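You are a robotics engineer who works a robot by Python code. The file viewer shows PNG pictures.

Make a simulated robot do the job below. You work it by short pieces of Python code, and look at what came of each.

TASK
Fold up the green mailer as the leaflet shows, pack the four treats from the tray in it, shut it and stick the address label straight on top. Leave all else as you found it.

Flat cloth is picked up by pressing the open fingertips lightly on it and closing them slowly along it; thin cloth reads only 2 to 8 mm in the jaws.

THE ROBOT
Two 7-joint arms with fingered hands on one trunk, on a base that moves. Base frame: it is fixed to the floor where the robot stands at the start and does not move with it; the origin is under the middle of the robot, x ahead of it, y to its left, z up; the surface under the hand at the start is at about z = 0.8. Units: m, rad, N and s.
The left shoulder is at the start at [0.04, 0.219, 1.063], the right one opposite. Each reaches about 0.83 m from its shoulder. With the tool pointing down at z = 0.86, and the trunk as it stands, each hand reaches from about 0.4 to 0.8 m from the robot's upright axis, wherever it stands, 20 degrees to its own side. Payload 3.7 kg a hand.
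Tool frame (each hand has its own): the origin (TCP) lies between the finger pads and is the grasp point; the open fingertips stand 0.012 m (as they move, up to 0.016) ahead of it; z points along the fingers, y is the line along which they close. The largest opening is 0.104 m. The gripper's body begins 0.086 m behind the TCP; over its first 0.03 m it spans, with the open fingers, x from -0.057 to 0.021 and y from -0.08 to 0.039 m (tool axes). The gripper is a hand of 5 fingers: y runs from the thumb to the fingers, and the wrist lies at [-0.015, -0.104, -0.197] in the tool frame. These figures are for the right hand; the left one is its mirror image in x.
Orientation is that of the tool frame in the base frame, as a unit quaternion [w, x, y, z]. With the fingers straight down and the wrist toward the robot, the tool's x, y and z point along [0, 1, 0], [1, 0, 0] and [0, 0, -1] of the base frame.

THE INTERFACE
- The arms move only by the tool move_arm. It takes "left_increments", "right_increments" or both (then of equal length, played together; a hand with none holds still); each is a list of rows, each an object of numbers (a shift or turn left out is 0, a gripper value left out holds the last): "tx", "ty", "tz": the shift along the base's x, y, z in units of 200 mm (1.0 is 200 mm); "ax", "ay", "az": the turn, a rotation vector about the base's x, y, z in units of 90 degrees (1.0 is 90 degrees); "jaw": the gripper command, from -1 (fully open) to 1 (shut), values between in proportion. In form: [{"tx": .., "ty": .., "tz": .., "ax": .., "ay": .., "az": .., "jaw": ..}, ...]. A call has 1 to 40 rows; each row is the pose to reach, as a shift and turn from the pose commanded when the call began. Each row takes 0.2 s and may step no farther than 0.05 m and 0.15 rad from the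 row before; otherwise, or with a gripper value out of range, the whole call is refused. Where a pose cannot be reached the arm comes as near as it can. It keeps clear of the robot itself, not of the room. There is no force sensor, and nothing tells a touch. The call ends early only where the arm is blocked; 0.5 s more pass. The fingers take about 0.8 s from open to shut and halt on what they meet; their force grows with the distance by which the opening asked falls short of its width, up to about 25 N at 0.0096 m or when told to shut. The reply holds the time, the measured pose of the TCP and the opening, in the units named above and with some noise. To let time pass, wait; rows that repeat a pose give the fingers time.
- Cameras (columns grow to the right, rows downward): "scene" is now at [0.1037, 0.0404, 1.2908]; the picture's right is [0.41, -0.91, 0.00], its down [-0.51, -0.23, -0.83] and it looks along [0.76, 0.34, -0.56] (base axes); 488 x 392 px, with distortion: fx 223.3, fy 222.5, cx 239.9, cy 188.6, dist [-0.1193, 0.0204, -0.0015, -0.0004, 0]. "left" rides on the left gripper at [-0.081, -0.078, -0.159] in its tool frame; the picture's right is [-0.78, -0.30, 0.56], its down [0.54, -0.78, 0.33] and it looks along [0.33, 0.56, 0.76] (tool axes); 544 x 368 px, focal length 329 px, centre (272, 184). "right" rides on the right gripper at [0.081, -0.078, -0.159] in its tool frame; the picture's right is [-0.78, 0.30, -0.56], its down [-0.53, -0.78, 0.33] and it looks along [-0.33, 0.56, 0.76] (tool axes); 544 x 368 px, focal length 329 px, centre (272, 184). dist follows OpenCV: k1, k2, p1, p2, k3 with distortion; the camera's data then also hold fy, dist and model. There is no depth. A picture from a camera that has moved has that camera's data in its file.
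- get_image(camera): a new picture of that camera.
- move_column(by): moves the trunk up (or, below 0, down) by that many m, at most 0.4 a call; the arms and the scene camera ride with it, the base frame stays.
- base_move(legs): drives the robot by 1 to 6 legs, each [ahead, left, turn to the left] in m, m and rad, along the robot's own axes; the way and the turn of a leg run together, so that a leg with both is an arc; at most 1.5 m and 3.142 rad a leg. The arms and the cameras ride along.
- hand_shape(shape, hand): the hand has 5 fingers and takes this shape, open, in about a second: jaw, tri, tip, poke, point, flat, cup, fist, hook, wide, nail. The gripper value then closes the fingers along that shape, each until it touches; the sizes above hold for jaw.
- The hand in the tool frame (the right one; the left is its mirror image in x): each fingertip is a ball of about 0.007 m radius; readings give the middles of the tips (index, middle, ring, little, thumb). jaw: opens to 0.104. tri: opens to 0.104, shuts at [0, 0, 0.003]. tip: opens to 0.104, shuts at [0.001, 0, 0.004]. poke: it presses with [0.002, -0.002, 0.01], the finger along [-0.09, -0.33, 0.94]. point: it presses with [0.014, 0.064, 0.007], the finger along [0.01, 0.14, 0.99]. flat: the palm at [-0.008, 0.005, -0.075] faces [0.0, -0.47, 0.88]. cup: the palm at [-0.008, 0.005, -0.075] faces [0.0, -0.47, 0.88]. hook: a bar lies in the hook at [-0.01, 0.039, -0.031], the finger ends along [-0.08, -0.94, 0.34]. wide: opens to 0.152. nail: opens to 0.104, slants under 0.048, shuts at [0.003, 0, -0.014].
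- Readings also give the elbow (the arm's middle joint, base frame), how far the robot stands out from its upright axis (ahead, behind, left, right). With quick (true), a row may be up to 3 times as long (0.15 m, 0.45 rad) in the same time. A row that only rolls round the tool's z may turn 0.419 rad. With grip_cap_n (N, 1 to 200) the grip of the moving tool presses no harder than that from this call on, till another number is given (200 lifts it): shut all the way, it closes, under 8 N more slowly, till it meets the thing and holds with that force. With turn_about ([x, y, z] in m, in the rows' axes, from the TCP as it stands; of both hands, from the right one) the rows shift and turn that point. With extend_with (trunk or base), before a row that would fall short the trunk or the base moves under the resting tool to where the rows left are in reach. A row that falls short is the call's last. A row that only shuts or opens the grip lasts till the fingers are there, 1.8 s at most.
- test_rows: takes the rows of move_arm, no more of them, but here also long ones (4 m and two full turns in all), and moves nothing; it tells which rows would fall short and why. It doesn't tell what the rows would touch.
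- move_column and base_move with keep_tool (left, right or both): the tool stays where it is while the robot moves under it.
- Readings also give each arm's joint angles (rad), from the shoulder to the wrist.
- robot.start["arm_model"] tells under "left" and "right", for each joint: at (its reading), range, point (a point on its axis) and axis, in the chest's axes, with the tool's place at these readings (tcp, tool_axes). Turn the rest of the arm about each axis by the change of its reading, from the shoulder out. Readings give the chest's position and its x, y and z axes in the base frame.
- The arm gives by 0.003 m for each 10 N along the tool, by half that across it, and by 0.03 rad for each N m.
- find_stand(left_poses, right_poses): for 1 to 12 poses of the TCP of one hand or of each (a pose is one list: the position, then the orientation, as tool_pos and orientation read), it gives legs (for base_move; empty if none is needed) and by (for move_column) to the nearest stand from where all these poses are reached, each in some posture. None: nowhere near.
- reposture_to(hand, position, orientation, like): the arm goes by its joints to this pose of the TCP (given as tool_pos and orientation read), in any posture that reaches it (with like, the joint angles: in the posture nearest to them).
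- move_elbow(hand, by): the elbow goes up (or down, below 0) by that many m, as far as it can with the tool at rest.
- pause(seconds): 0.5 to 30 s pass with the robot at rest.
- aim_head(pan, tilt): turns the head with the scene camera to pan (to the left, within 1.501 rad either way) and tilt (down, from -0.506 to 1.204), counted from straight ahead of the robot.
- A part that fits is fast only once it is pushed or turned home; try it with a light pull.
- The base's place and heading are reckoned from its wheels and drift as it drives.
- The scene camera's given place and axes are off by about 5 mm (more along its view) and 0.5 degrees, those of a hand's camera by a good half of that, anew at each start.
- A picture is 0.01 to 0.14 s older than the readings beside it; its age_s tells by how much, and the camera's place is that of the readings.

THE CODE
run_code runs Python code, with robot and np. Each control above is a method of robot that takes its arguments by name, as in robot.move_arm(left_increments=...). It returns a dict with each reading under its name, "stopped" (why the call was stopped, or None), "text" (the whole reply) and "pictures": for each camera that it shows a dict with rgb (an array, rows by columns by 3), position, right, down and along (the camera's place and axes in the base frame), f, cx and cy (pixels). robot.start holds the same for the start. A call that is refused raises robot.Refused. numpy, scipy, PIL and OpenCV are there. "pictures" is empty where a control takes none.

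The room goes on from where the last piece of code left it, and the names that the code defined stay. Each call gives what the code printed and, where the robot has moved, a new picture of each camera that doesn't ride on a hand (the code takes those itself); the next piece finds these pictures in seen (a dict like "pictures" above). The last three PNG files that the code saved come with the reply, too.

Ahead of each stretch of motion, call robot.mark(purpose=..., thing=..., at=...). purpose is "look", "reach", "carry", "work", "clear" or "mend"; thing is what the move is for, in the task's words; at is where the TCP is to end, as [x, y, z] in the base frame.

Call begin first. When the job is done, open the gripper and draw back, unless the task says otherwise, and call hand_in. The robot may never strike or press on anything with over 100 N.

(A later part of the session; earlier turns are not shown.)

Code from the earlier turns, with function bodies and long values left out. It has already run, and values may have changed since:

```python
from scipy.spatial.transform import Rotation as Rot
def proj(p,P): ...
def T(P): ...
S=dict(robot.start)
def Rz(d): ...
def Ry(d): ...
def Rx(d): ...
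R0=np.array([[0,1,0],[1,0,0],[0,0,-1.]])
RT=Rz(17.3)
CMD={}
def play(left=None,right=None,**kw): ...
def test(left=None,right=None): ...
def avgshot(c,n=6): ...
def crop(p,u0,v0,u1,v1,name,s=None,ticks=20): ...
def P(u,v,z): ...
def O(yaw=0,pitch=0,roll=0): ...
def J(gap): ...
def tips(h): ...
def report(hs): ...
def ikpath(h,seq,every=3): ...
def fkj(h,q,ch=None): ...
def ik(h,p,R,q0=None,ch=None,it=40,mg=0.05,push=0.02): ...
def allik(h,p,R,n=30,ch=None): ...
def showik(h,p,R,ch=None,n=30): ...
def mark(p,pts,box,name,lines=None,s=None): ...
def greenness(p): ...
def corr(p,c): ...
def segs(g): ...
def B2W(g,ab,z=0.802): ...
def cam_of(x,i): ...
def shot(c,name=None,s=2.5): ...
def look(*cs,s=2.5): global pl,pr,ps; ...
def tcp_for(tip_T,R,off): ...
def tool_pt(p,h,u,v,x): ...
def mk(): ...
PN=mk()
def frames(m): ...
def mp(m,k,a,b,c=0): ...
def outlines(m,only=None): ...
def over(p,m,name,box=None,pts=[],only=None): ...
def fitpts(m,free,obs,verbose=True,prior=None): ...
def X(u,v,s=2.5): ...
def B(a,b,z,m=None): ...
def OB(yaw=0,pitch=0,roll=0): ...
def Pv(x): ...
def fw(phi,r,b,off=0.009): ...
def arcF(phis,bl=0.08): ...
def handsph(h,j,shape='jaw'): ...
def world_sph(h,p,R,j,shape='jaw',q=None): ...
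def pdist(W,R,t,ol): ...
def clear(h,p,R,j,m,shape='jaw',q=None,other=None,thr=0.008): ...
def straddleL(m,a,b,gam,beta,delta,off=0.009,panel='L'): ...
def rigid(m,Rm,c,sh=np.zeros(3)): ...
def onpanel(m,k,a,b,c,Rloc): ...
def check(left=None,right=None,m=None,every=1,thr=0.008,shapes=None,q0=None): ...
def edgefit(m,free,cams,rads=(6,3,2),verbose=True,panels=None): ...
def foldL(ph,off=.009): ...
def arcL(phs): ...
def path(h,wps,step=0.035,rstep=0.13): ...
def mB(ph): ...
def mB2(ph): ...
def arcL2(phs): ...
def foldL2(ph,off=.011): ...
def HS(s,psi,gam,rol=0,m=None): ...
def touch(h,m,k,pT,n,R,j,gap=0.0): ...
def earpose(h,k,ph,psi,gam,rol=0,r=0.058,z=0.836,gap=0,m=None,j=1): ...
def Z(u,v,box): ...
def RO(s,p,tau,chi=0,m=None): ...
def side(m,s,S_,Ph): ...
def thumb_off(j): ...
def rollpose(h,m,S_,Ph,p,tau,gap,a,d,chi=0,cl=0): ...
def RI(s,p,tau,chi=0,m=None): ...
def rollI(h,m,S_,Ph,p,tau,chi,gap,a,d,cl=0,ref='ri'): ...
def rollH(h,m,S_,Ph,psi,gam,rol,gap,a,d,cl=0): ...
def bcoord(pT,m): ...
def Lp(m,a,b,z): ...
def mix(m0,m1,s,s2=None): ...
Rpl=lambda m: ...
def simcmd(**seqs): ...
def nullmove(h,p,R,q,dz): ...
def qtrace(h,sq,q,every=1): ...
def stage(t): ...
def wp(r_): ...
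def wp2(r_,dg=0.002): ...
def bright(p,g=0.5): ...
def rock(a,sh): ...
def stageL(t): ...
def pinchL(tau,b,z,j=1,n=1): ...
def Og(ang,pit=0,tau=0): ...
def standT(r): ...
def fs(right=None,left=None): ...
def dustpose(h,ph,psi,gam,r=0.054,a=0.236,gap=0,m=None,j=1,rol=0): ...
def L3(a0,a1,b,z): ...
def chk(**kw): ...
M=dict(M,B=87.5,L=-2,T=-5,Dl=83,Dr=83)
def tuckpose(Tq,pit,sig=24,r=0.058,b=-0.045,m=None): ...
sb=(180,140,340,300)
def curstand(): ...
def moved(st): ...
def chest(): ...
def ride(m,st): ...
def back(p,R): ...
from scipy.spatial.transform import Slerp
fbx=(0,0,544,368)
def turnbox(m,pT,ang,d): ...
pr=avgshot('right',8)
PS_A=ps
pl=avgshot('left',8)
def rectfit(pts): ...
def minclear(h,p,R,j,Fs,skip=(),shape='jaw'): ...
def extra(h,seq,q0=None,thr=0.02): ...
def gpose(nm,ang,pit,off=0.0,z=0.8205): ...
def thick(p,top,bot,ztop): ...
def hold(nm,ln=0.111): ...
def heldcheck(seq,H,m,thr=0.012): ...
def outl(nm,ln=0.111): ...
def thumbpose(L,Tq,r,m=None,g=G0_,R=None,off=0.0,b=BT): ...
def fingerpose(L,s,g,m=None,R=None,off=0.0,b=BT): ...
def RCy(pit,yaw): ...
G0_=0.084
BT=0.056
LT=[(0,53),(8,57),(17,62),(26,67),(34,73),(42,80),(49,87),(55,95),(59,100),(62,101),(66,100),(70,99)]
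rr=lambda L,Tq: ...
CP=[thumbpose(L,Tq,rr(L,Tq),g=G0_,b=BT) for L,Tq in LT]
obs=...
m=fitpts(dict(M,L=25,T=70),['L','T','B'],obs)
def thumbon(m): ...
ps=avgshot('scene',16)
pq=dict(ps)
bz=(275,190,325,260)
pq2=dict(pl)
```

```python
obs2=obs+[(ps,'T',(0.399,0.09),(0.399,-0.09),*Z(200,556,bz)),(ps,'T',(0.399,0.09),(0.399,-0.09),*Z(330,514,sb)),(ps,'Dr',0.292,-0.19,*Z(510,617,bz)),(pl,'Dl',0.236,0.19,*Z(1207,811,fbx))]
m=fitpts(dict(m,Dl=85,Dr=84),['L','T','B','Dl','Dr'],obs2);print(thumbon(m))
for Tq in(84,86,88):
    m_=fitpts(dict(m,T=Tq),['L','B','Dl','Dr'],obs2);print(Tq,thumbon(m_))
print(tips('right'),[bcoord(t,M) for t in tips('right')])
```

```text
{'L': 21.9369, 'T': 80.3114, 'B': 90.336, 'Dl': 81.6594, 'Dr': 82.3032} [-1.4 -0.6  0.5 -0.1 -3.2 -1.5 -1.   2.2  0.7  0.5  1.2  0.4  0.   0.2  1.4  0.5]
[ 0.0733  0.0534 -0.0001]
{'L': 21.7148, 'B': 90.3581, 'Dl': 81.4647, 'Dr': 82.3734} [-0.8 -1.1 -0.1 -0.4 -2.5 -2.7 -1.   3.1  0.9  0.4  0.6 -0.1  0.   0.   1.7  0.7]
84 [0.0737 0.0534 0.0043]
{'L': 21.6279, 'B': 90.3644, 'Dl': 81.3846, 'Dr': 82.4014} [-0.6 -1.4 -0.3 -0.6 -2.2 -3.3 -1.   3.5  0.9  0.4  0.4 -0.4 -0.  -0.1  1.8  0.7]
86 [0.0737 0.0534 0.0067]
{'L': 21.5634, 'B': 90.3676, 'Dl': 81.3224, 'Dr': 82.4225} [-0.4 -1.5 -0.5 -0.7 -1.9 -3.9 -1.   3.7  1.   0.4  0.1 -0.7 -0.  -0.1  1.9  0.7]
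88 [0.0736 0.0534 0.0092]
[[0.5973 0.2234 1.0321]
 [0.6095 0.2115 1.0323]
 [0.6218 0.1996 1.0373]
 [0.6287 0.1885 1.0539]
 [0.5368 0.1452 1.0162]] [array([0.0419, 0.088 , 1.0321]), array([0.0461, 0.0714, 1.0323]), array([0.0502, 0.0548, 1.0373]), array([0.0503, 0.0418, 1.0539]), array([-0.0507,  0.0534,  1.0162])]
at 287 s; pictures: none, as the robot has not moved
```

```python
def edgex(p,ys,xf,w=4):
    g=p['rgb'][...,0].astype(float);o=[]
    for y in ys:
        x0=int(round(xf(y)));seg=g[y,x0-w:x0+w+1];lo=seg[:2].mean();hi=seg[-2:].mean();fr=np.clip((seg-lo)/(hi-lo),0,1);o.append((x0+w+0.5-fr.sum(),y))
    return o
def drfit(p,m,ys):
    a,b=[proj(p,RT@mp(m,'Dr',x,y,-0.0013)) for x,y in[(0.317,-0.1165),(0.292,-0.19)]]
    pts=np.array(edgex(p,ys,lambda y:a[0]+(b[0]-a[0])*(y-a[1])/(b[1]-a[1])));k=np.polyfit(pts[:,1],pts[:,0],1);print('slope',k[0].round(4),'rms',np.std(np.polyval(k,pts[:,1])-pts[:,0]).round(2))
    for D in(79,81,83,85,87):
        a,b=[proj(p,RT@mp(dict(m,Dr=D),'Dr',x,y,-0.0013)) for x,y in[(0.317,-0.1165),(0.292,-0.19)]]
        print('  ',D,'slope %.4f'%((b[0]-a[0])/(b[1]-a[1])),'off hinge %.2f tip %.2f'%(np.polyval(k,a[1])-a[0],np.polyval(k,b[1])-b[0]))
m=dict(m,L=21.6,T=87,B=90.4,Dl=85,Dr=83)
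drfit(ps,m,[y for y in range(200,232) if not 218<y<226])
drfit(PS_A,dict(M,L=0,B=87.5),range(176,198))
for p in(ps,PS_A):
    a,b=[proj(p,RT@mp(M,'Sr',x,-0.2125,-0.0013)) for x in(-0.07,0.0)];print(a,b)
print(PN['Sr'],PN['Rr'],PN['Ir'])
```

```text
slope 0.0111 rms 0.09
   79 slope 0.0907 off hinge 0.28 tip -2.49
   81 slope 0.0578 off hinge 0.28 tip -1.35
   83 slope 0.0249 off hinge 0.28 tip -0.21
   85 slope -0.0080 off hinge 0.28 tip 0.95
   87 slope -0.0411 off hinge 0.28 tip 2.10
slope 0.0932 rms 0.33
   79 slope 0.2285 off hinge 1.08 tip -2.90
   81 slope 0.1906 off hinge 1.08 tip -1.79
   83 slope 0.1525 off hinge 1.08 tip -0.68
   85 slope 0.1142 off hinge 1.07 tip 0.45
   87 slope 0.0757 off hinge 1.07 tip 1.58
[304.019  265.7412] [302.7036 240.8742]
[303.4715 264.5588] [302.1765 239.7193]
('base', (0, -0.129), (0, -1), [(-0.083, -0.129), (-0.083, -0.213), (0.083, -0.213), (0.083, -0.129)]) ('Sr', (0, -0.213), (0, -1), [(-0.078, -0.213), (-0.078, -0.219), (0.078, -0.219), (0.078, -0.213)]) ('Rr', (0, -0.219), (0, -1), [(-0.078, -0.219), (-0.075, -0.2988), (0.075, -0.2988), (0.078, -0.219)])
at 287 s; pictures: none, as the robot has not moved
```

```python
from scipy.optimize import brentq
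M.update(B=90.3,L=21.6,T=87,Dl=85,Dr=84)
def bothpose(L,Tq,r,g,off=0.0,yaw=16,m=None,b=None):
    b=BT if b is None else b
    def f(pit):
        p,R,j,mm=thumbpose(L,Tq,r,m=m,g=g,R=RCy(pit,yaw),b=b);ix=T(p+R@[0.006,g/2+.007,0.004]);Fl=frames(mm)['L'];il=Fl[0].T@(ix-Fl[1]);return -il[2]-0.0083-off,il[0]-0.1655
    pit=brentq(lambda x:f(x)[0],-50,45);x=thumbpose(L,Tq,r,m=m,g=g,R=RCy(pit,yaw),b=b)
    return x+(pit,f(pit)[1])
q=np.array(S['right_joint angles'])
for L,Tq,r,g in[(21.6,86,0.069,0.066),(21.6,86,0.069,0.075),(30,84,0.06,0.066),(30,84,0.06,0.075),(40,88,0.053,0.075),(50,94,0.048,0.078),(57,99,0.046,0.08),(63,99,0.045,0.08),(68,97,0.043,0.08)]:
    x=bothpose(L,Tq,r,g);q,e=ik('right',x[0],x[1],q);tip=bcoord(mp(x[3],'T',0.399,0,-0.0013),M)
    print(L,Tq,r,g,'pit %.1f s %.3f'%x[4:],np.round(bcoord(T(x[0]),M),3),'tip',np.round(tip[[0,2]],4),np.round(q,2),clear('right',*x[:3],x[3],'jaw',q,None,0.006))
```

```text
Traceback (most recent call last):
  File "code190", line 11, in <module>
    x=bothpose(L,Tq,r,g);q,e=ik('right',x[0],x[1],q);tip=bcoord(mp(x[3],'T',0.399,0,-0.0013),M)
  File "code190", line 7, in bothpose
    pit=brentq(lambda x:f(x)[0],-50,45);x=thumbpose(L,Tq,r,m=m,g=g,R=RCy(pit,yaw),b=b)
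ValueError: f(a) and f(b) must have different signs
at 287 s; pictures: none, as the robot has not moved
```

```python
def bothpose(L,Tq,r,g,off=0.0,yaw=16,m=None,b=None):
    b=BT if b is None else b
    def f(pit):
        p,R,j,mm=thumbpose(L,Tq,r,m=m,g=g,R=RCy(pit,yaw),b=b);ix=T(p+R@[0.006,g/2+.007,0.004]);Fl=frames(mm)['L'];il=Fl[0].T@(ix-Fl[1]);return -il[2]-0.0083-off,il[0]-0.1655
    ps_=np.arange(-50,45,2.);v=np.array([f(x)[0] for x in ps_]);i=np.nonzero((v[:-1]<0)&(v[1:]>=0))[0][0]
    pit=brentq(lambda x:f(x)[0],ps_[i],ps_[i+1]);x=thumbpose(L,Tq,r,m=m,g=g,R=RCy(pit,yaw),b=b)
    return x+(pit,f(pit)[1])
q=np.array(S['right_joint angles'])
for L,Tq,r,g in[(21.6,86,0.069,0.084),(21.6,84,0.065,0.076),(30,84,0.06,0.07),(30,84,0.06,0.076),(40,88,0.053,0.076),(50,94,0.048,0.076),(57,99,0.046,0.076),(62,99,0.045,0.076),(67,97,0.043,0.076)]:
    x=bothpose(L,Tq,r,g);q,e=ik('right',x[0],x[1],q);tip=bcoord(mp(x[3],'T',0.399,0,-0.0013),M)
    print(L,Tq,r,g,'pit %.1f s %.3f'%x[4:],np.round(bcoord(T(x[0]),M),3),'tip',np.round(tip[[0,2]],4),np.round(q,2),clear('right',*x[:3],x[3],'jaw',q,None,0.006))
```

```text
21.6 86 0.069 0.084 pit -12.6 s 0.118 [0.001 0.07  1.013] tip [-0.0509  1.0105] [ 1.53  0.09 -1.4   1.69  1.14 -1.56  1.27] L:ix -0,ix_ 2,mi 4 | T:th -0
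21.6 84 0.065 0.076 pit -10.4 s 0.127 [0.001 0.069 1.019] tip [-0.0516  1.0131] [ 1.55  0.09 -1.41  1.72  1.13 -1.56  1.3 ] L:ix 0,ix_ 3,mi 4 | T:th -0
30 84 0.06 0.07 pit -2.1 s 0.129 [-0.016  0.068  1.008] tip [-0.0687  0.9924] [ 1.56  0.1  -1.49  1.88  0.97 -1.58  1.45] L:ix -0,ix_ 3,mi 4 | T:th -0
30 84 0.06 0.076 pit -7.7 s 0.119 [-0.013  0.069  1.003] tip [-0.0687  0.9924] [ 1.54  0.1  -1.46  1.81  1.07 -1.55  1.39] L:ix 0,ix_ 3,mi 4 | T:th -0
40 88 0.053 0.076 pit -3.8 s 0.108 [-0.024  0.069  0.981] tip [-0.0818  0.9605] [ 1.52  0.1  -1.54  1.89  0.96 -1.54  1.48] L:ix -0,mi 3,ix_ 4 | T:th -0
50 94 0.048 0.076 pit 2.4 s 0.099 [-0.032  0.069  0.958] tip [-0.086   0.9261] [ 1.5   0.09 -1.63  1.97  0.79 -1.56  1.6 ] L:ix -0,mi 3,ix_ 4 | T:th -0,th_ 5
57 99 0.046 0.076 pit 8.0 s 0.094 [-0.035  0.069  0.942] tip [-0.0837  0.9025] [ 1.49  0.06 -1.72  2.01  0.66 -1.59  1.68] L:ix 0,mi 3,ix_ 4 | T:th -0,th_ 5
62 99 0.045 0.076 pit 12.1 s 0.093 [-0.039  0.069  0.932] tip [-0.0845  0.8881] [ 1.48  0.04 -1.79  2.04  0.56 -1.62  1.74] L:ix 0,mi 3,ix_ 4 | T:th -0,th_ 5
67 97 0.043 0.076 pit 15.3 s 0.093 [-0.043  0.069  0.923] tip [-0.0866  0.8745] [ 1.46  0.01 -1.84  2.05  0.48 -1.66  1.79] L:ix 0,mi 3,ix_ 4 | T:th -0,th_ 5
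at 287 s; pictures: none, as the robot has not moved
```

```python
BP=[bothpose(*x) for x in[(21.6,85,0.069,0.080),(26,84,0.064,0.077),(32,84,0.059,0.075)]]
p0,R0c=CMD['right']['p'],CMD['right']['R'];th0=p0+R0c@[0,-G0_/2-0.008,0.003];th1=BP[0][0]+BP[0][1]@[0,-0.048,0.003]
sl=Slerp([0,1],Rot.from_matrix([R0c,BP[0][1]]));rs=[]
for s in(1/3,2/3):
    g=G0_+(0.08-G0_)*s;R=sl(s).as_matrix();rs.append((th0+(th1-th0)*s-R@[0,-g/2-0.008,0.003],R,J(g)))
rs+=[x[:3] for x in BP]
print([np.degrees(Rot.from_matrix(b[1]@a[1].T).magnitude()).round(1) for a,b in zip([(p0,R0c)]+rs[:-1],rs)],[x[4] for x in BP])
play(right=rs);print(S['right_fingertips'])
look('left','right','scene');m=BP[-1][3];over(pr,m,'o1');over(pl,m,'o2');over(ps,m,'o3',sb)
```

```text
[np.float64(6.7), np.float64(6.7), np.float64(6.7), np.float64(1.1), np.float64(2.2)] [-9.220916674507095, -8.148295530853657, -5.9468888803867]
right T [0.5598 0.1784 1.0028] err mm [2.1 2.5 2.7] rot [0.2 0.4 0.1] gap 0.0713 q [ 1.52  0.11 -1.43  1.84  1.03 -1.58  1.39] elb [ 0.68 -0.14  1.17]
    index [0.5854 0.2163 0.9937] thumb [0.5332 0.1477 1.0038] tool [0.0061, 0.046, 0.0047] [-0.0009, -0.0405, 0.0031]
[[0.0061, 0.046, 0.0047], [-0.0103, 0.0444, 0.0044], [-0.0262, 0.0405, 0.0008], [-0.0425, 0.0426, -0.0116], [-0.0009, -0.0405, 0.0031]]
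at 288 s; pictures: scene, o1.png, o2.png, o3.png
```

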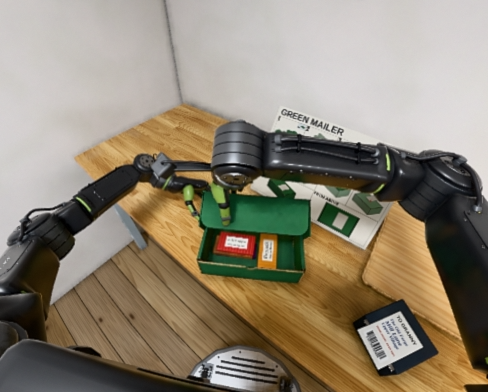

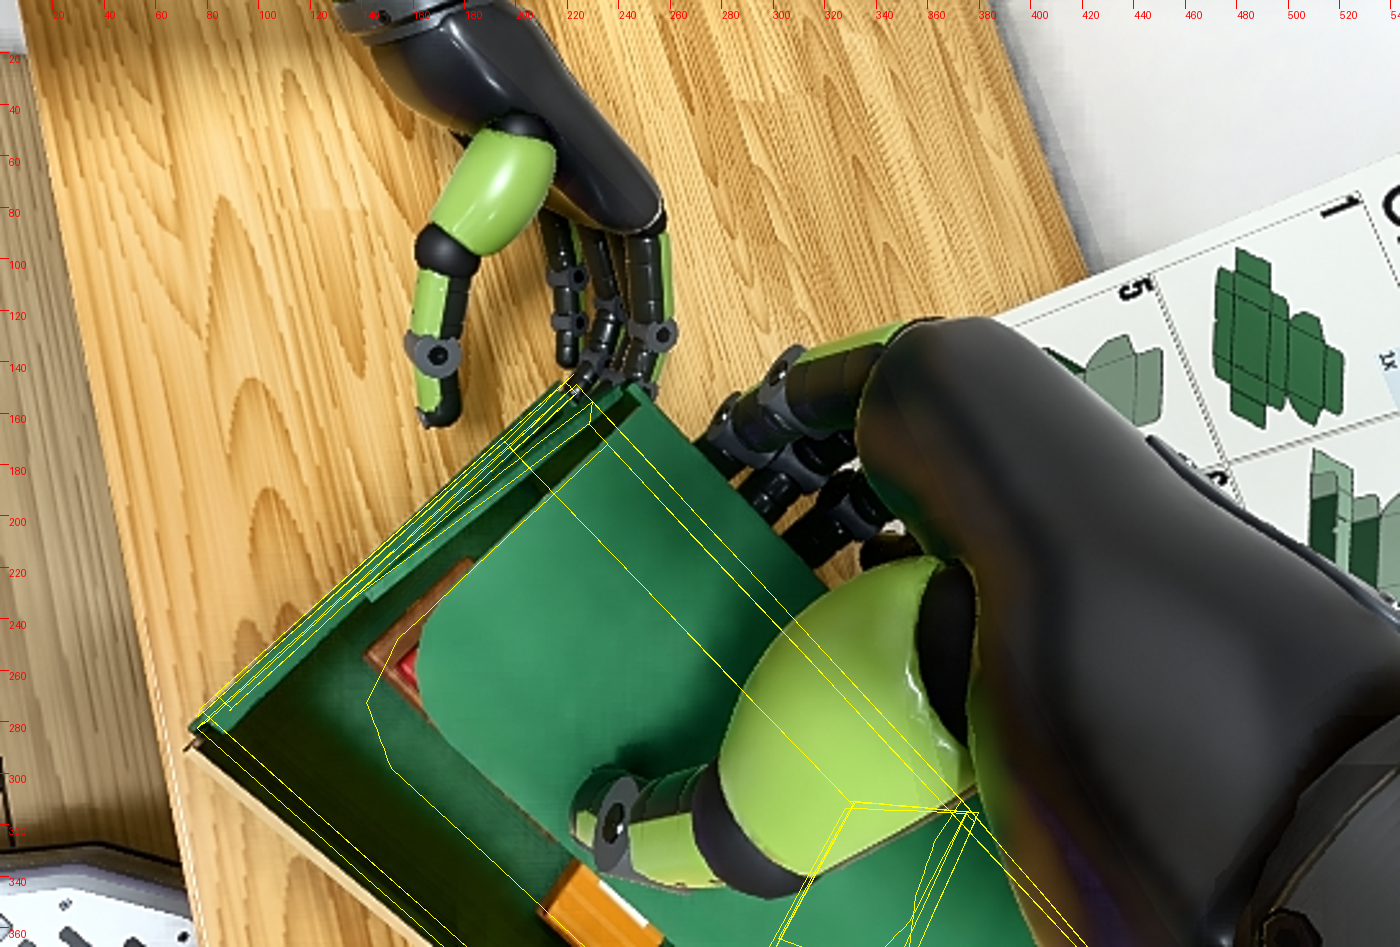

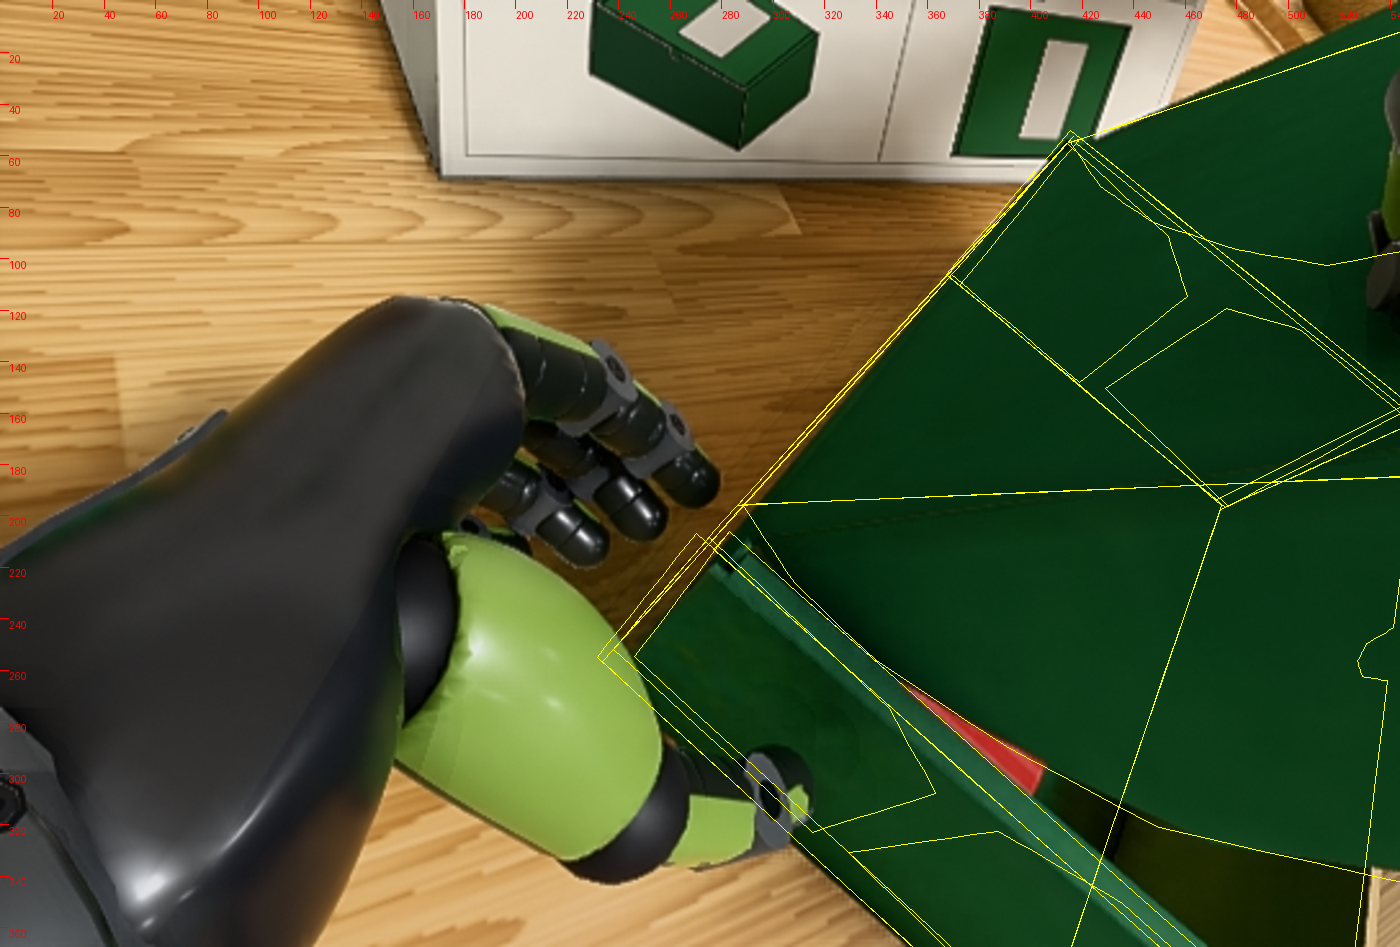

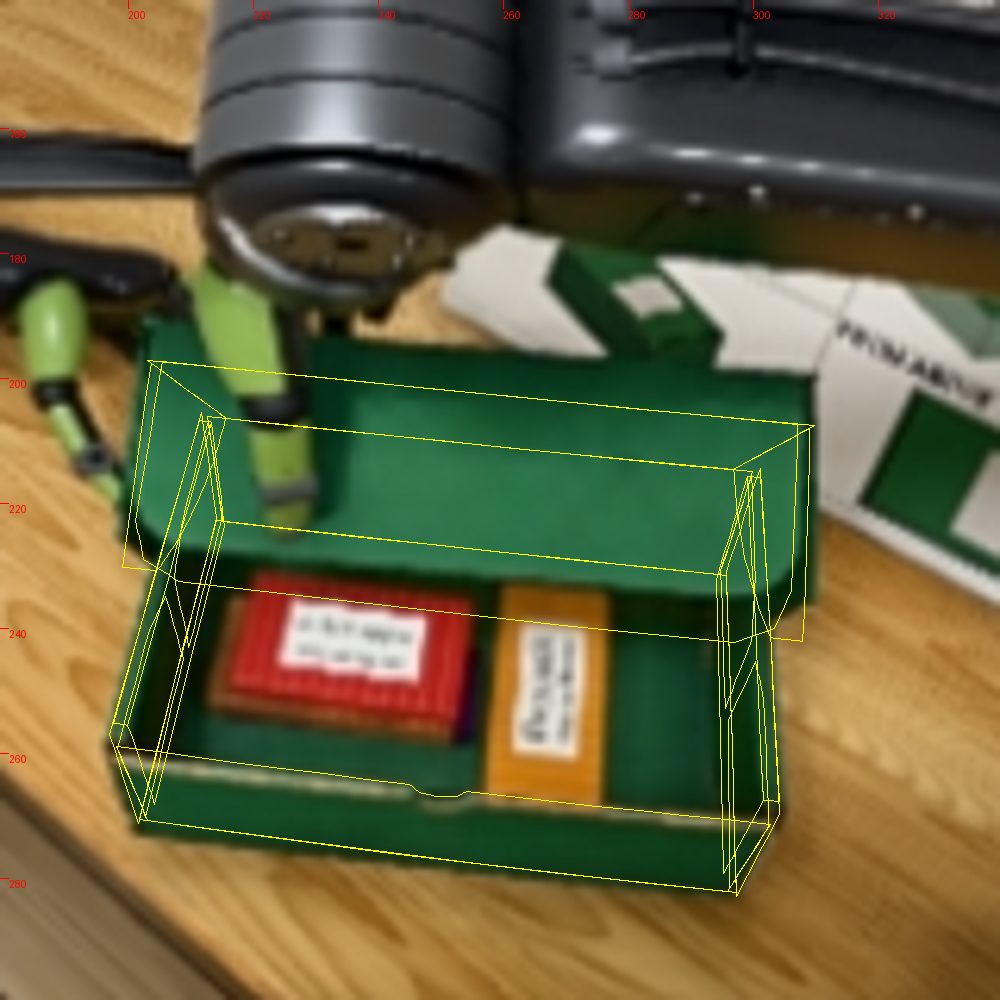

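```python
def gam(p,g=0.55,k=1.1):
    q=dict(p);q['rgb']=np.clip(255*(p['rgb']/255.)**g*k,0,255).astype(np.uint8);return q
pr=avgshot('right',10);pl=avgshot('left',10);ps=avgshot('scene',16)
crop(gam(pr),130,135,270,250,'c1');crop(gam(pl,0.45,1.2),260,180,400,310,'c2');crop(gam(ps),275,190,325,260,'c3')
```

```text
at 288 s; pictures: c1.png, c2.png, c3.png
```

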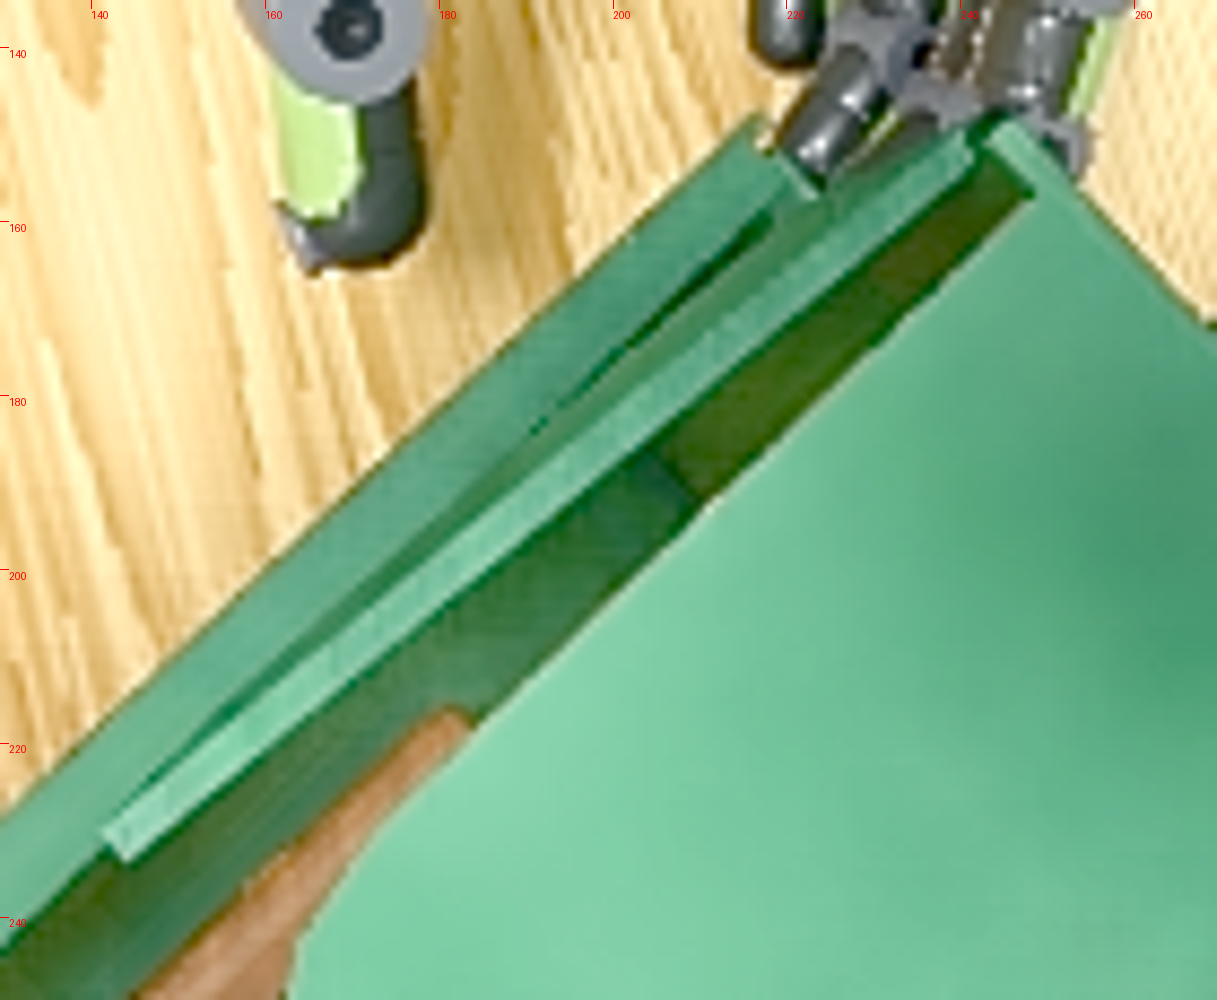

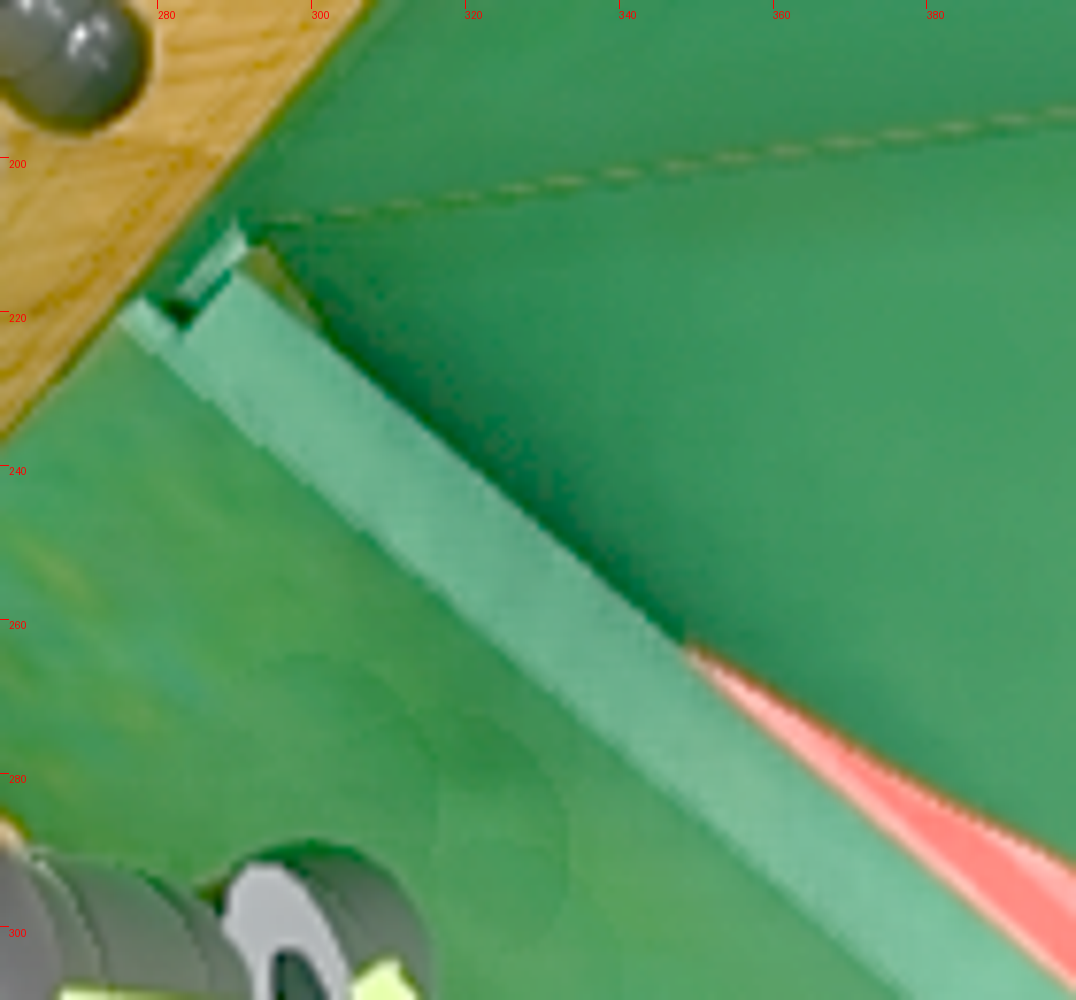

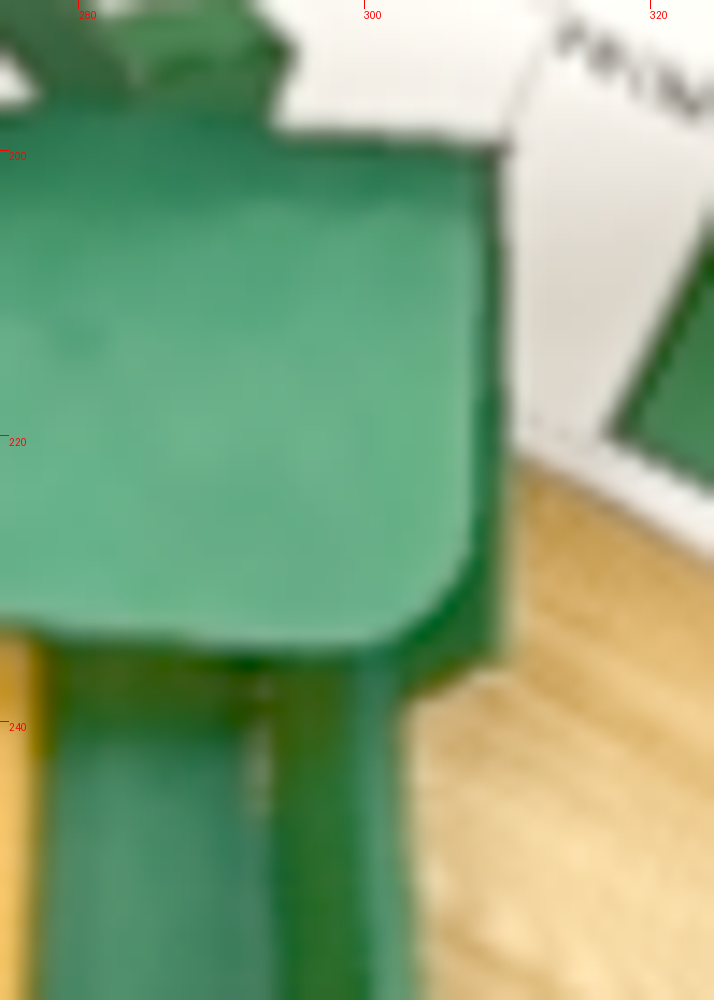

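```python
obs=[(pr,'F',-0.1643,0.1255,*Z(188,748,fbx)),(pr,'F',(-0.1643,0.1),(-0.1643,0.03),*Z(400,912,fbx)),(pr,'Sl',-0.083,0.213,*Z(192,725,fbx)),(pr,'Sl',0.083,0.213,*Z(755,115,(130,135,270,250))),(pl,'Sl',0.083,0.213,*Z(122,312,(260,180,400,310))),(ps,'F',-0.1643,-0.1255,*Z(765,828,sb)),(ps,'F',-0.1643,0.1255,*Z(117,760,sb)),(pr,'L',0.3235,0.1165,*Z(1003,117,(130,135,270,250)))]
m=fitpts(dict(M,L=25,T=90),['u','v','th','L'],obs)
M.update(u=m['u'],v=m['v'],th=m['th'],L=m['L'],T=90)
def Ry_b(yaw,roll,pit=0):return RT@Rz(M['th'])@Ry(-pit)@Rz(yaw)@Ry(-roll)@R0
def flappose(L,D,x,R,g,m=None,off=0.0,offt=0.0):
    m=dict(m or M,L=L,Dr=D);F=frames(m)['L'];Rl=F[0].T@RT.T@R
    dv=Rl@(np.array([0.006,g/2+.007,0.004])-[0,-g/2-.008,0.003])
    r=dv[2]*-1-0.0083-off
    th=np.array([0.1655+x,-0.1165-(0.0091+offt)/np.sin(np.radians(D))-r/np.tan(np.radians(D)),r])
    return RT@(F[0]@th+F[1])-R@np.array([0,-g/2-.008,0.003]),R,J(g),m,r,th+dv-[0.1655,0,0]
q0=np.array(S['right_joint angles'])
for yaw,roll,pit in[(68,15,0),(66,25,0),(62,25,5),(60,30,10),(70,30,0)]:
    R=Ry_b(yaw,roll,pit);print(yaw,roll,pit);q=q0
    for L,x in[(4,0.128),(25,0.122),(45,0.118),(62,0.118)]:
        p,R,j,mm,r,fi=flappose(L,92,x,R,0.1,m=dict(M,T=55));q,e=ik('right',p,R,q,it=80)
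        print('   ',L,'r %.3f'%r,np.round(fi,3),np.round(bcoord(T(p),M),3),'e%.3f'%e,np.round(q,2),clear('right',p,R,j,mm,'jaw',q,None,0.007))
```

```text
{'u': 0.6066, 'v': 0.1264, 'th': 33.7378, 'L': 25.9726} [-0.6  0.4 -2.1 -1.1  1.5  0.1 -2.1 -1.1 -2.4  1.7 -1.7  0.3 -0.1 -0.4 -0.4]
68 15 0
    4 r 0.030 [ 0.154 -0.019 -0.008] [ 0.062 -0.073  1.03 ] e0.000 [ 1.41  0.73 -1.32  1.78  1.72 -0.86 -0.3 ] L:ix_ -1,ix -0 | T:ix_ -1,ix 1,th_ 7 | Dr:th -0,th_ 1
    25 r 0.037 [ 0.133 -0.019 -0.008] [ 0.016 -0.073  0.999] e0.000 [ 1.36  0.83 -1.37  1.97  1.59 -0.77 -0.17] L:ix -0,ix_ 1 | T:ix_ 4,th_ 7 | Dr:th -0,th_ 1
    45 r 0.038 [ 0.113 -0.019 -0.008] [-0.009 -0.073  0.961] e0.000 [ 1.29  0.87 -1.42  2.06  1.47 -0.69 -0.12] L:ix -0,th_ 0,ix_ 2 | T:th_ 5 | Dr:th -0,th_ 1
    62 r 0.034 [ 0.099 -0.019 -0.008] [-0.019 -0.073  0.929] e0.000 [ 1.22  0.88 -1.46  2.07  1.38 -0.63 -0.11] L:ix -0,th_ 2,ix_ 3 | Dr:th -0,th_ 1
66 25 0
    4 r 0.032 [ 0.173 -0.026 -0.008] [ 0.06  -0.078  1.039] e0.000 [ 1.41  0.84 -1.38  1.85  1.82 -0.62 -0.38] Dr:th -0,th_ 3
    25 r 0.046 [ 0.149 -0.026 -0.008] [ 0.008 -0.077  1.005] e0.000 [ 1.37  0.95 -1.47  2.06  1.63 -0.5  -0.22] L:ix -0,ix_ 0 | T:ix_ 0,ix 3 | Dr:th -0,th_ 2
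    45 r 0.052 [ 0.125 -0.026 -0.008] [-0.019 -0.077  0.96 ] e0.000 [ 1.29  0.98 -1.54  2.13  1.45 -0.4  -0.15] L:ix -0,ix_ 2 | Dr:th -0,th_ 2
    62 r 0.051 [ 0.107 -0.026 -0.008] [-0.027 -0.077  0.923] e0.000 [ 1.21  0.98 -1.58  2.11  1.36 -0.33 -0.14] L:ix -0,ix_ 3 | EFr:th 3 | Sr:th 2 | Rr:th 1 | Ir:th 1 | Dr:th -0,th_ 2
62 25 5
    4 r 0.035 [ 0.176 -0.029 -0.008] [ 0.058 -0.079  1.041] e0.000 [ 1.5   0.89 -1.53  1.96  1.61 -0.46 -0.18] Dr:th -0,th_ 2
    25 r 0.049 [ 0.152 -0.029 -0.008] [ 0.005 -0.079  1.005] e0.000 [ 1.45  0.98 -1.6   2.16  1.26 -0.38  0.11] L:ix_ -1,ix -0 | T:ix_ -1,ix 2 | Dr:th -0,th_ 2
    45 r 0.056 [ 0.126 -0.028 -0.008] [-0.021 -0.078  0.959] e0.000 [ 1.28  1.01 -1.59  2.22  0.97 -0.34  0.26] L:ix -0,ix_ 1 | Dr:th -0,th_ 2
    62 r 0.056 [ 0.107 -0.028 -0.008] [-0.028 -0.078  0.921] e0.000 [ 1.15  1.   -1.58  2.19  0.82 -0.31  0.3 ] L:ix -0,ix_ 2,th_ 7 | EFr:th -0,th_ 6 | Sr:th -1,th_ 4 | Rr:th -3,th_ 4 | Ir:th -3,th_ 4 | Dr:th -0,th_ 2
60 30 10
    4 r 0.031 [ 0.189 -0.035 -0.008] [ 0.059 -0.082  1.047] e0.000 [ 1.71  0.94 -1.85  2.03  1.37 -0.13  0.05] Dr:th -0,th_ 3
    25 r 0.050 [ 0.165 -0.034 -0.008] [ 0.002 -0.082  1.011] e0.000 [ 1.35  1.05 -1.56  2.23  0.86 -0.26  0.37] L:ix 3,ix_ 5 | T:ix 3,ix_ 5 | Dr:th -0,th_ 3
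    45 r 0.061 [ 0.138 -0.034 -0.008] [-0.028 -0.081  0.961] e0.000 [ 1.05  1.07 -1.44  2.27  0.58 -0.26  0.46] L:ix -0,ix_ 0 | T:ix_ 1 | Dr:th -0,th_ 3
    62 r 0.064 [ 0.117 -0.034 -0.008] [-0.035 -0.081  0.92 ] e0.000 [ 0.88  1.05 -1.39  2.23  0.43 -0.22  0.47] L:ix -0,ix_ 1 | EFr:th -7,th_ -2 | Sr:th_ -4,th -4 | Rr:th -8,th_ -5 | Ir:th -9,th_ -3 | Dr:th -0,th_ 3
70 30 0
    4 r 0.024 [ 0.182 -0.029 -0.008] [ 0.063 -0.079  1.044] e0.000 [ 1.34  0.85 -1.32  1.8   2.03 -0.62 -0.65] Dr:th -0,th_ 3
    25 r 0.042 [ 0.161 -0.028 -0.008] [ 0.007 -0.078  1.011] e0.000 [ 1.29  0.97 -1.4   2.02  1.9  -0.48 -0.55] L:ix 1,ix_ 3 | T:ix 1,ix_ 3 | Dr:th -0,th_ 3
    45 r 0.052 [ 0.138 -0.028 -0.008] [-0.023 -0.078  0.964] e0.000 [ 1.19  1.01 -1.47  2.1   1.8  -0.36 -0.56] L:ix -0,ix_ 1 | T:ix_ 7 | Dr:th -0,th_ 3
    62 r 0.055 [ 0.119 -0.028 -0.008] [-0.033 -0.078  0.924] e0.000 [ 1.09  1.01 -1.49  2.08  1.8  -0.3  -0.66] L:ix -0,ix_ 2 | EFr:th -0,th_ 6 | Sr:th -1,th_ 4 | Rr:th -3,th_ 4 | Ir:th -3,th_ 4 | Dr:th -0,th_ 3
at 288 s; pictures: none, as the robot has not moved
```

```python
RF=Ry_b(70,13,0);GF=0.1
mrest=dict(M,L=5,T=55,B=88,Dr=84)
pre=flappose(5,84,0.121,RF,GF,m=mrest,off=0.006,offt=0.008);pb=bcoord(T(pre[0]),M);print(pb,pre[4:])
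pc=bcoord(T(CMD['right']['p']),M);print(pc)
Rc=CMD['right']['R'];sl=Slerp([0,1],Rot.from_matrix([Rc,RF]))
rs=path('right',[dict(p=Lp(M,pc[0]+0.02,pc[1],1.018),j=J(0.09),n=1),dict(p=Lp(M,0.045,pc[1],1.05),j=J(GF),n=1),dict(p=Lp(M,0.075,0.06,1.088),R=sl(0.06).as_matrix(),n=2),dict(p=Lp(M,0.08,0.02,1.112),R=sl(0.3).as_matrix(),n=2),dict(p=Lp(M,pb[0]+0.01,pb[1]-0.012,1.112),R=sl(0.9).as_matrix(),rstep=0.145),dict(p=Lp(M,pb[0]+0.008,pb[1]-0.01,1.065),R=RF,n=1),dict(p=pre[0],n=1)])
ms=[dict(M,L=21,T=84),dict(M,L=13,T=70)]+[mrest]*30
print(len(rs));Q,txt=chk(right=rs,m=lambda i:ms[i],thr=0.012);qtrace('right',rs,np.array(S['right_joint angles']),2);test(right=rs);
```

```text
[ 0.077  -0.0833  1.0222] (np.float64(0.01972101694718177), array([ 0.1441, -0.0282, -0.0143]))
[-0.0132  0.0684  1.0001]
14
r 0 [0.574 0.187 1.018]   T:th -4,th_ 4
r 1 [0.59  0.198 1.034]   T:th_ -7,th 2
r 2 [0.606 0.208 1.05 ]   T:th_ 5
r 3 [0.621 0.213 1.069]   T:th_ -4,th 5
r 4 [0.636 0.218 1.088]   T:th -0,th_ 7
r 5 [0.649 0.203 1.1  ]   T:th 11
r 13 [0.717 0.1   1.022]  [ 1.27  0.66 -1.11  1.67  1.67 -1.04 -0.4 ] L:ix_ 3,ix 6 | T:ix_ 3,ix 11 | Dr:th 8,th_ 9

0 [0.574 0.187 1.018] e0.000 [ 1.56  0.1  -1.42  1.76  1.06 -1.57  1.33] dq 0.08 [ 0.69 -0.14  1.18]
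2 [0.606 0.208 1.05 ] e0.000 [ 1.62  0.08 -1.39  1.6   1.13 -1.53  1.19] dq 0.08 [ 0.68 -0.13  1.2 ]
4 [0.636 0.218 1.088] e0.000 [ 1.68  0.09 -1.35  1.48  1.19 -1.49  1.02] dq 0.09 [ 0.68 -0.14  1.22]
6 [0.662 0.188 1.112] e0.000 [ 1.67  0.27 -1.28  1.59  1.27 -1.37  0.75] dq 0.15 [ 0.71 -0.19  1.22]
8 [0.69  0.151 1.112] e0.000 [ 1.59  0.45 -1.21  1.66  1.39 -1.25  0.41] dq 0.18 [ 0.72 -0.24  1.19]
10 [0.718 0.114 1.112] e0.000 [ 1.51  0.59 -1.12  1.65  1.59 -1.18 -0.01] dq 0.22 [ 0.72 -0.29  1.17]
12 [0.729 0.096 1.065] e0.000 [ 1.35  0.65 -1.07  1.62  1.73 -1.13 -0.4 ] dq 0.17 [ 0.72 -0.31  1.13]
every row is in reach
right fingertips at the last pose, as now bent (base frame): [[0.626, 0.346, 1.027], [0.642, 0.352, 1.026], [0.658, 0.356, 1.028], [0.673, 0.364, 1.041], [0.676, 0.276, 1.009]]
at 288 s; pictures: scene
```

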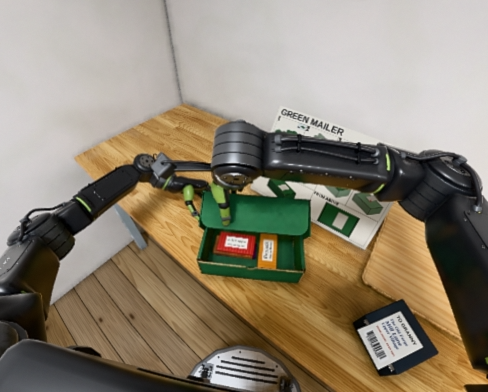

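```python
rs=path('right',[dict(p=Lp(M,0.012,pc[1],1.017),j=J(0.088),n=1),dict(p=Lp(M,0.042,pc[1],1.04),j=J(0.097),n=1),dict(p=Lp(M,0.07,pc[1],1.064),j=J(GF),n=1),dict(p=Lp(M,0.092,0.06,1.093),R=sl(0.06).as_matrix(),n=1),dict(p=Lp(M,0.092,0.02,1.115),R=sl(0.3).as_matrix(),n=2),dict(p=Lp(M,pb[0]+0.012,pb[1]-0.012,1.115),R=sl(0.9).as_matrix(),rstep=0.145),dict(p=Lp(M,pb[0]+0.012,pb[1]-0.01,1.067),R=RF,n=1),dict(p=Lp(M,pb[0]+0.005,pb[1]-0.003,pb[2]),n=1)])
ms=[dict(M,L=20,T=80),dict(M,L=13,T=68),dict(M,L=7,T=60)]+[mrest]*30
print(len(rs));Q,txt=chk(right=rs,m=lambda i:ms[i],thr=0.012)
robot.mark(purpose='mend',thing='right dust flap of the lid, which seems caught on its wall',at=[float(x) for x in rs[-1][0]])
play(right=rs)
look('right','left','scene');over(pr,mrest,'o1');over(pl,mrest,'o2');over(ps,mrest,'o3',sb)
```

```text
13
r 0 [0.579 0.19  1.017]   T:th -6,th_ -5
r 1 [0.604 0.207 1.04 ]   T:th_ -7,th -3
r 2 [0.627 0.222 1.064]   T:th -5,th_ 2
r 12 [0.723 0.1   1.022]  [ 1.26  0.65 -1.09  1.65  1.67 -1.06 -0.42] L:ix_ 8,ix 11 | T:ix_ 8 | Dr:th 11

right T [0.7255 0.1011 1.0201] err mm [ 2.7  0.9 -2.1] rot [-0.4 -0.3  0.2] gap 0.0993 q [ 1.21  0.63 -1.02  1.65  1.63 -1.11 -0.43] elb [ 0.71 -0.31  1.1 ]
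    index [0.7059 0.1531 1.029 ] thumb [0.7394 0.0459 1.0054] tool [0.0064, 0.0558, 0.0033] [-0.0001, -0.0588, 0.0019]
at 291 s; pictures: scene, o1.png, o2.png, o3.png
```

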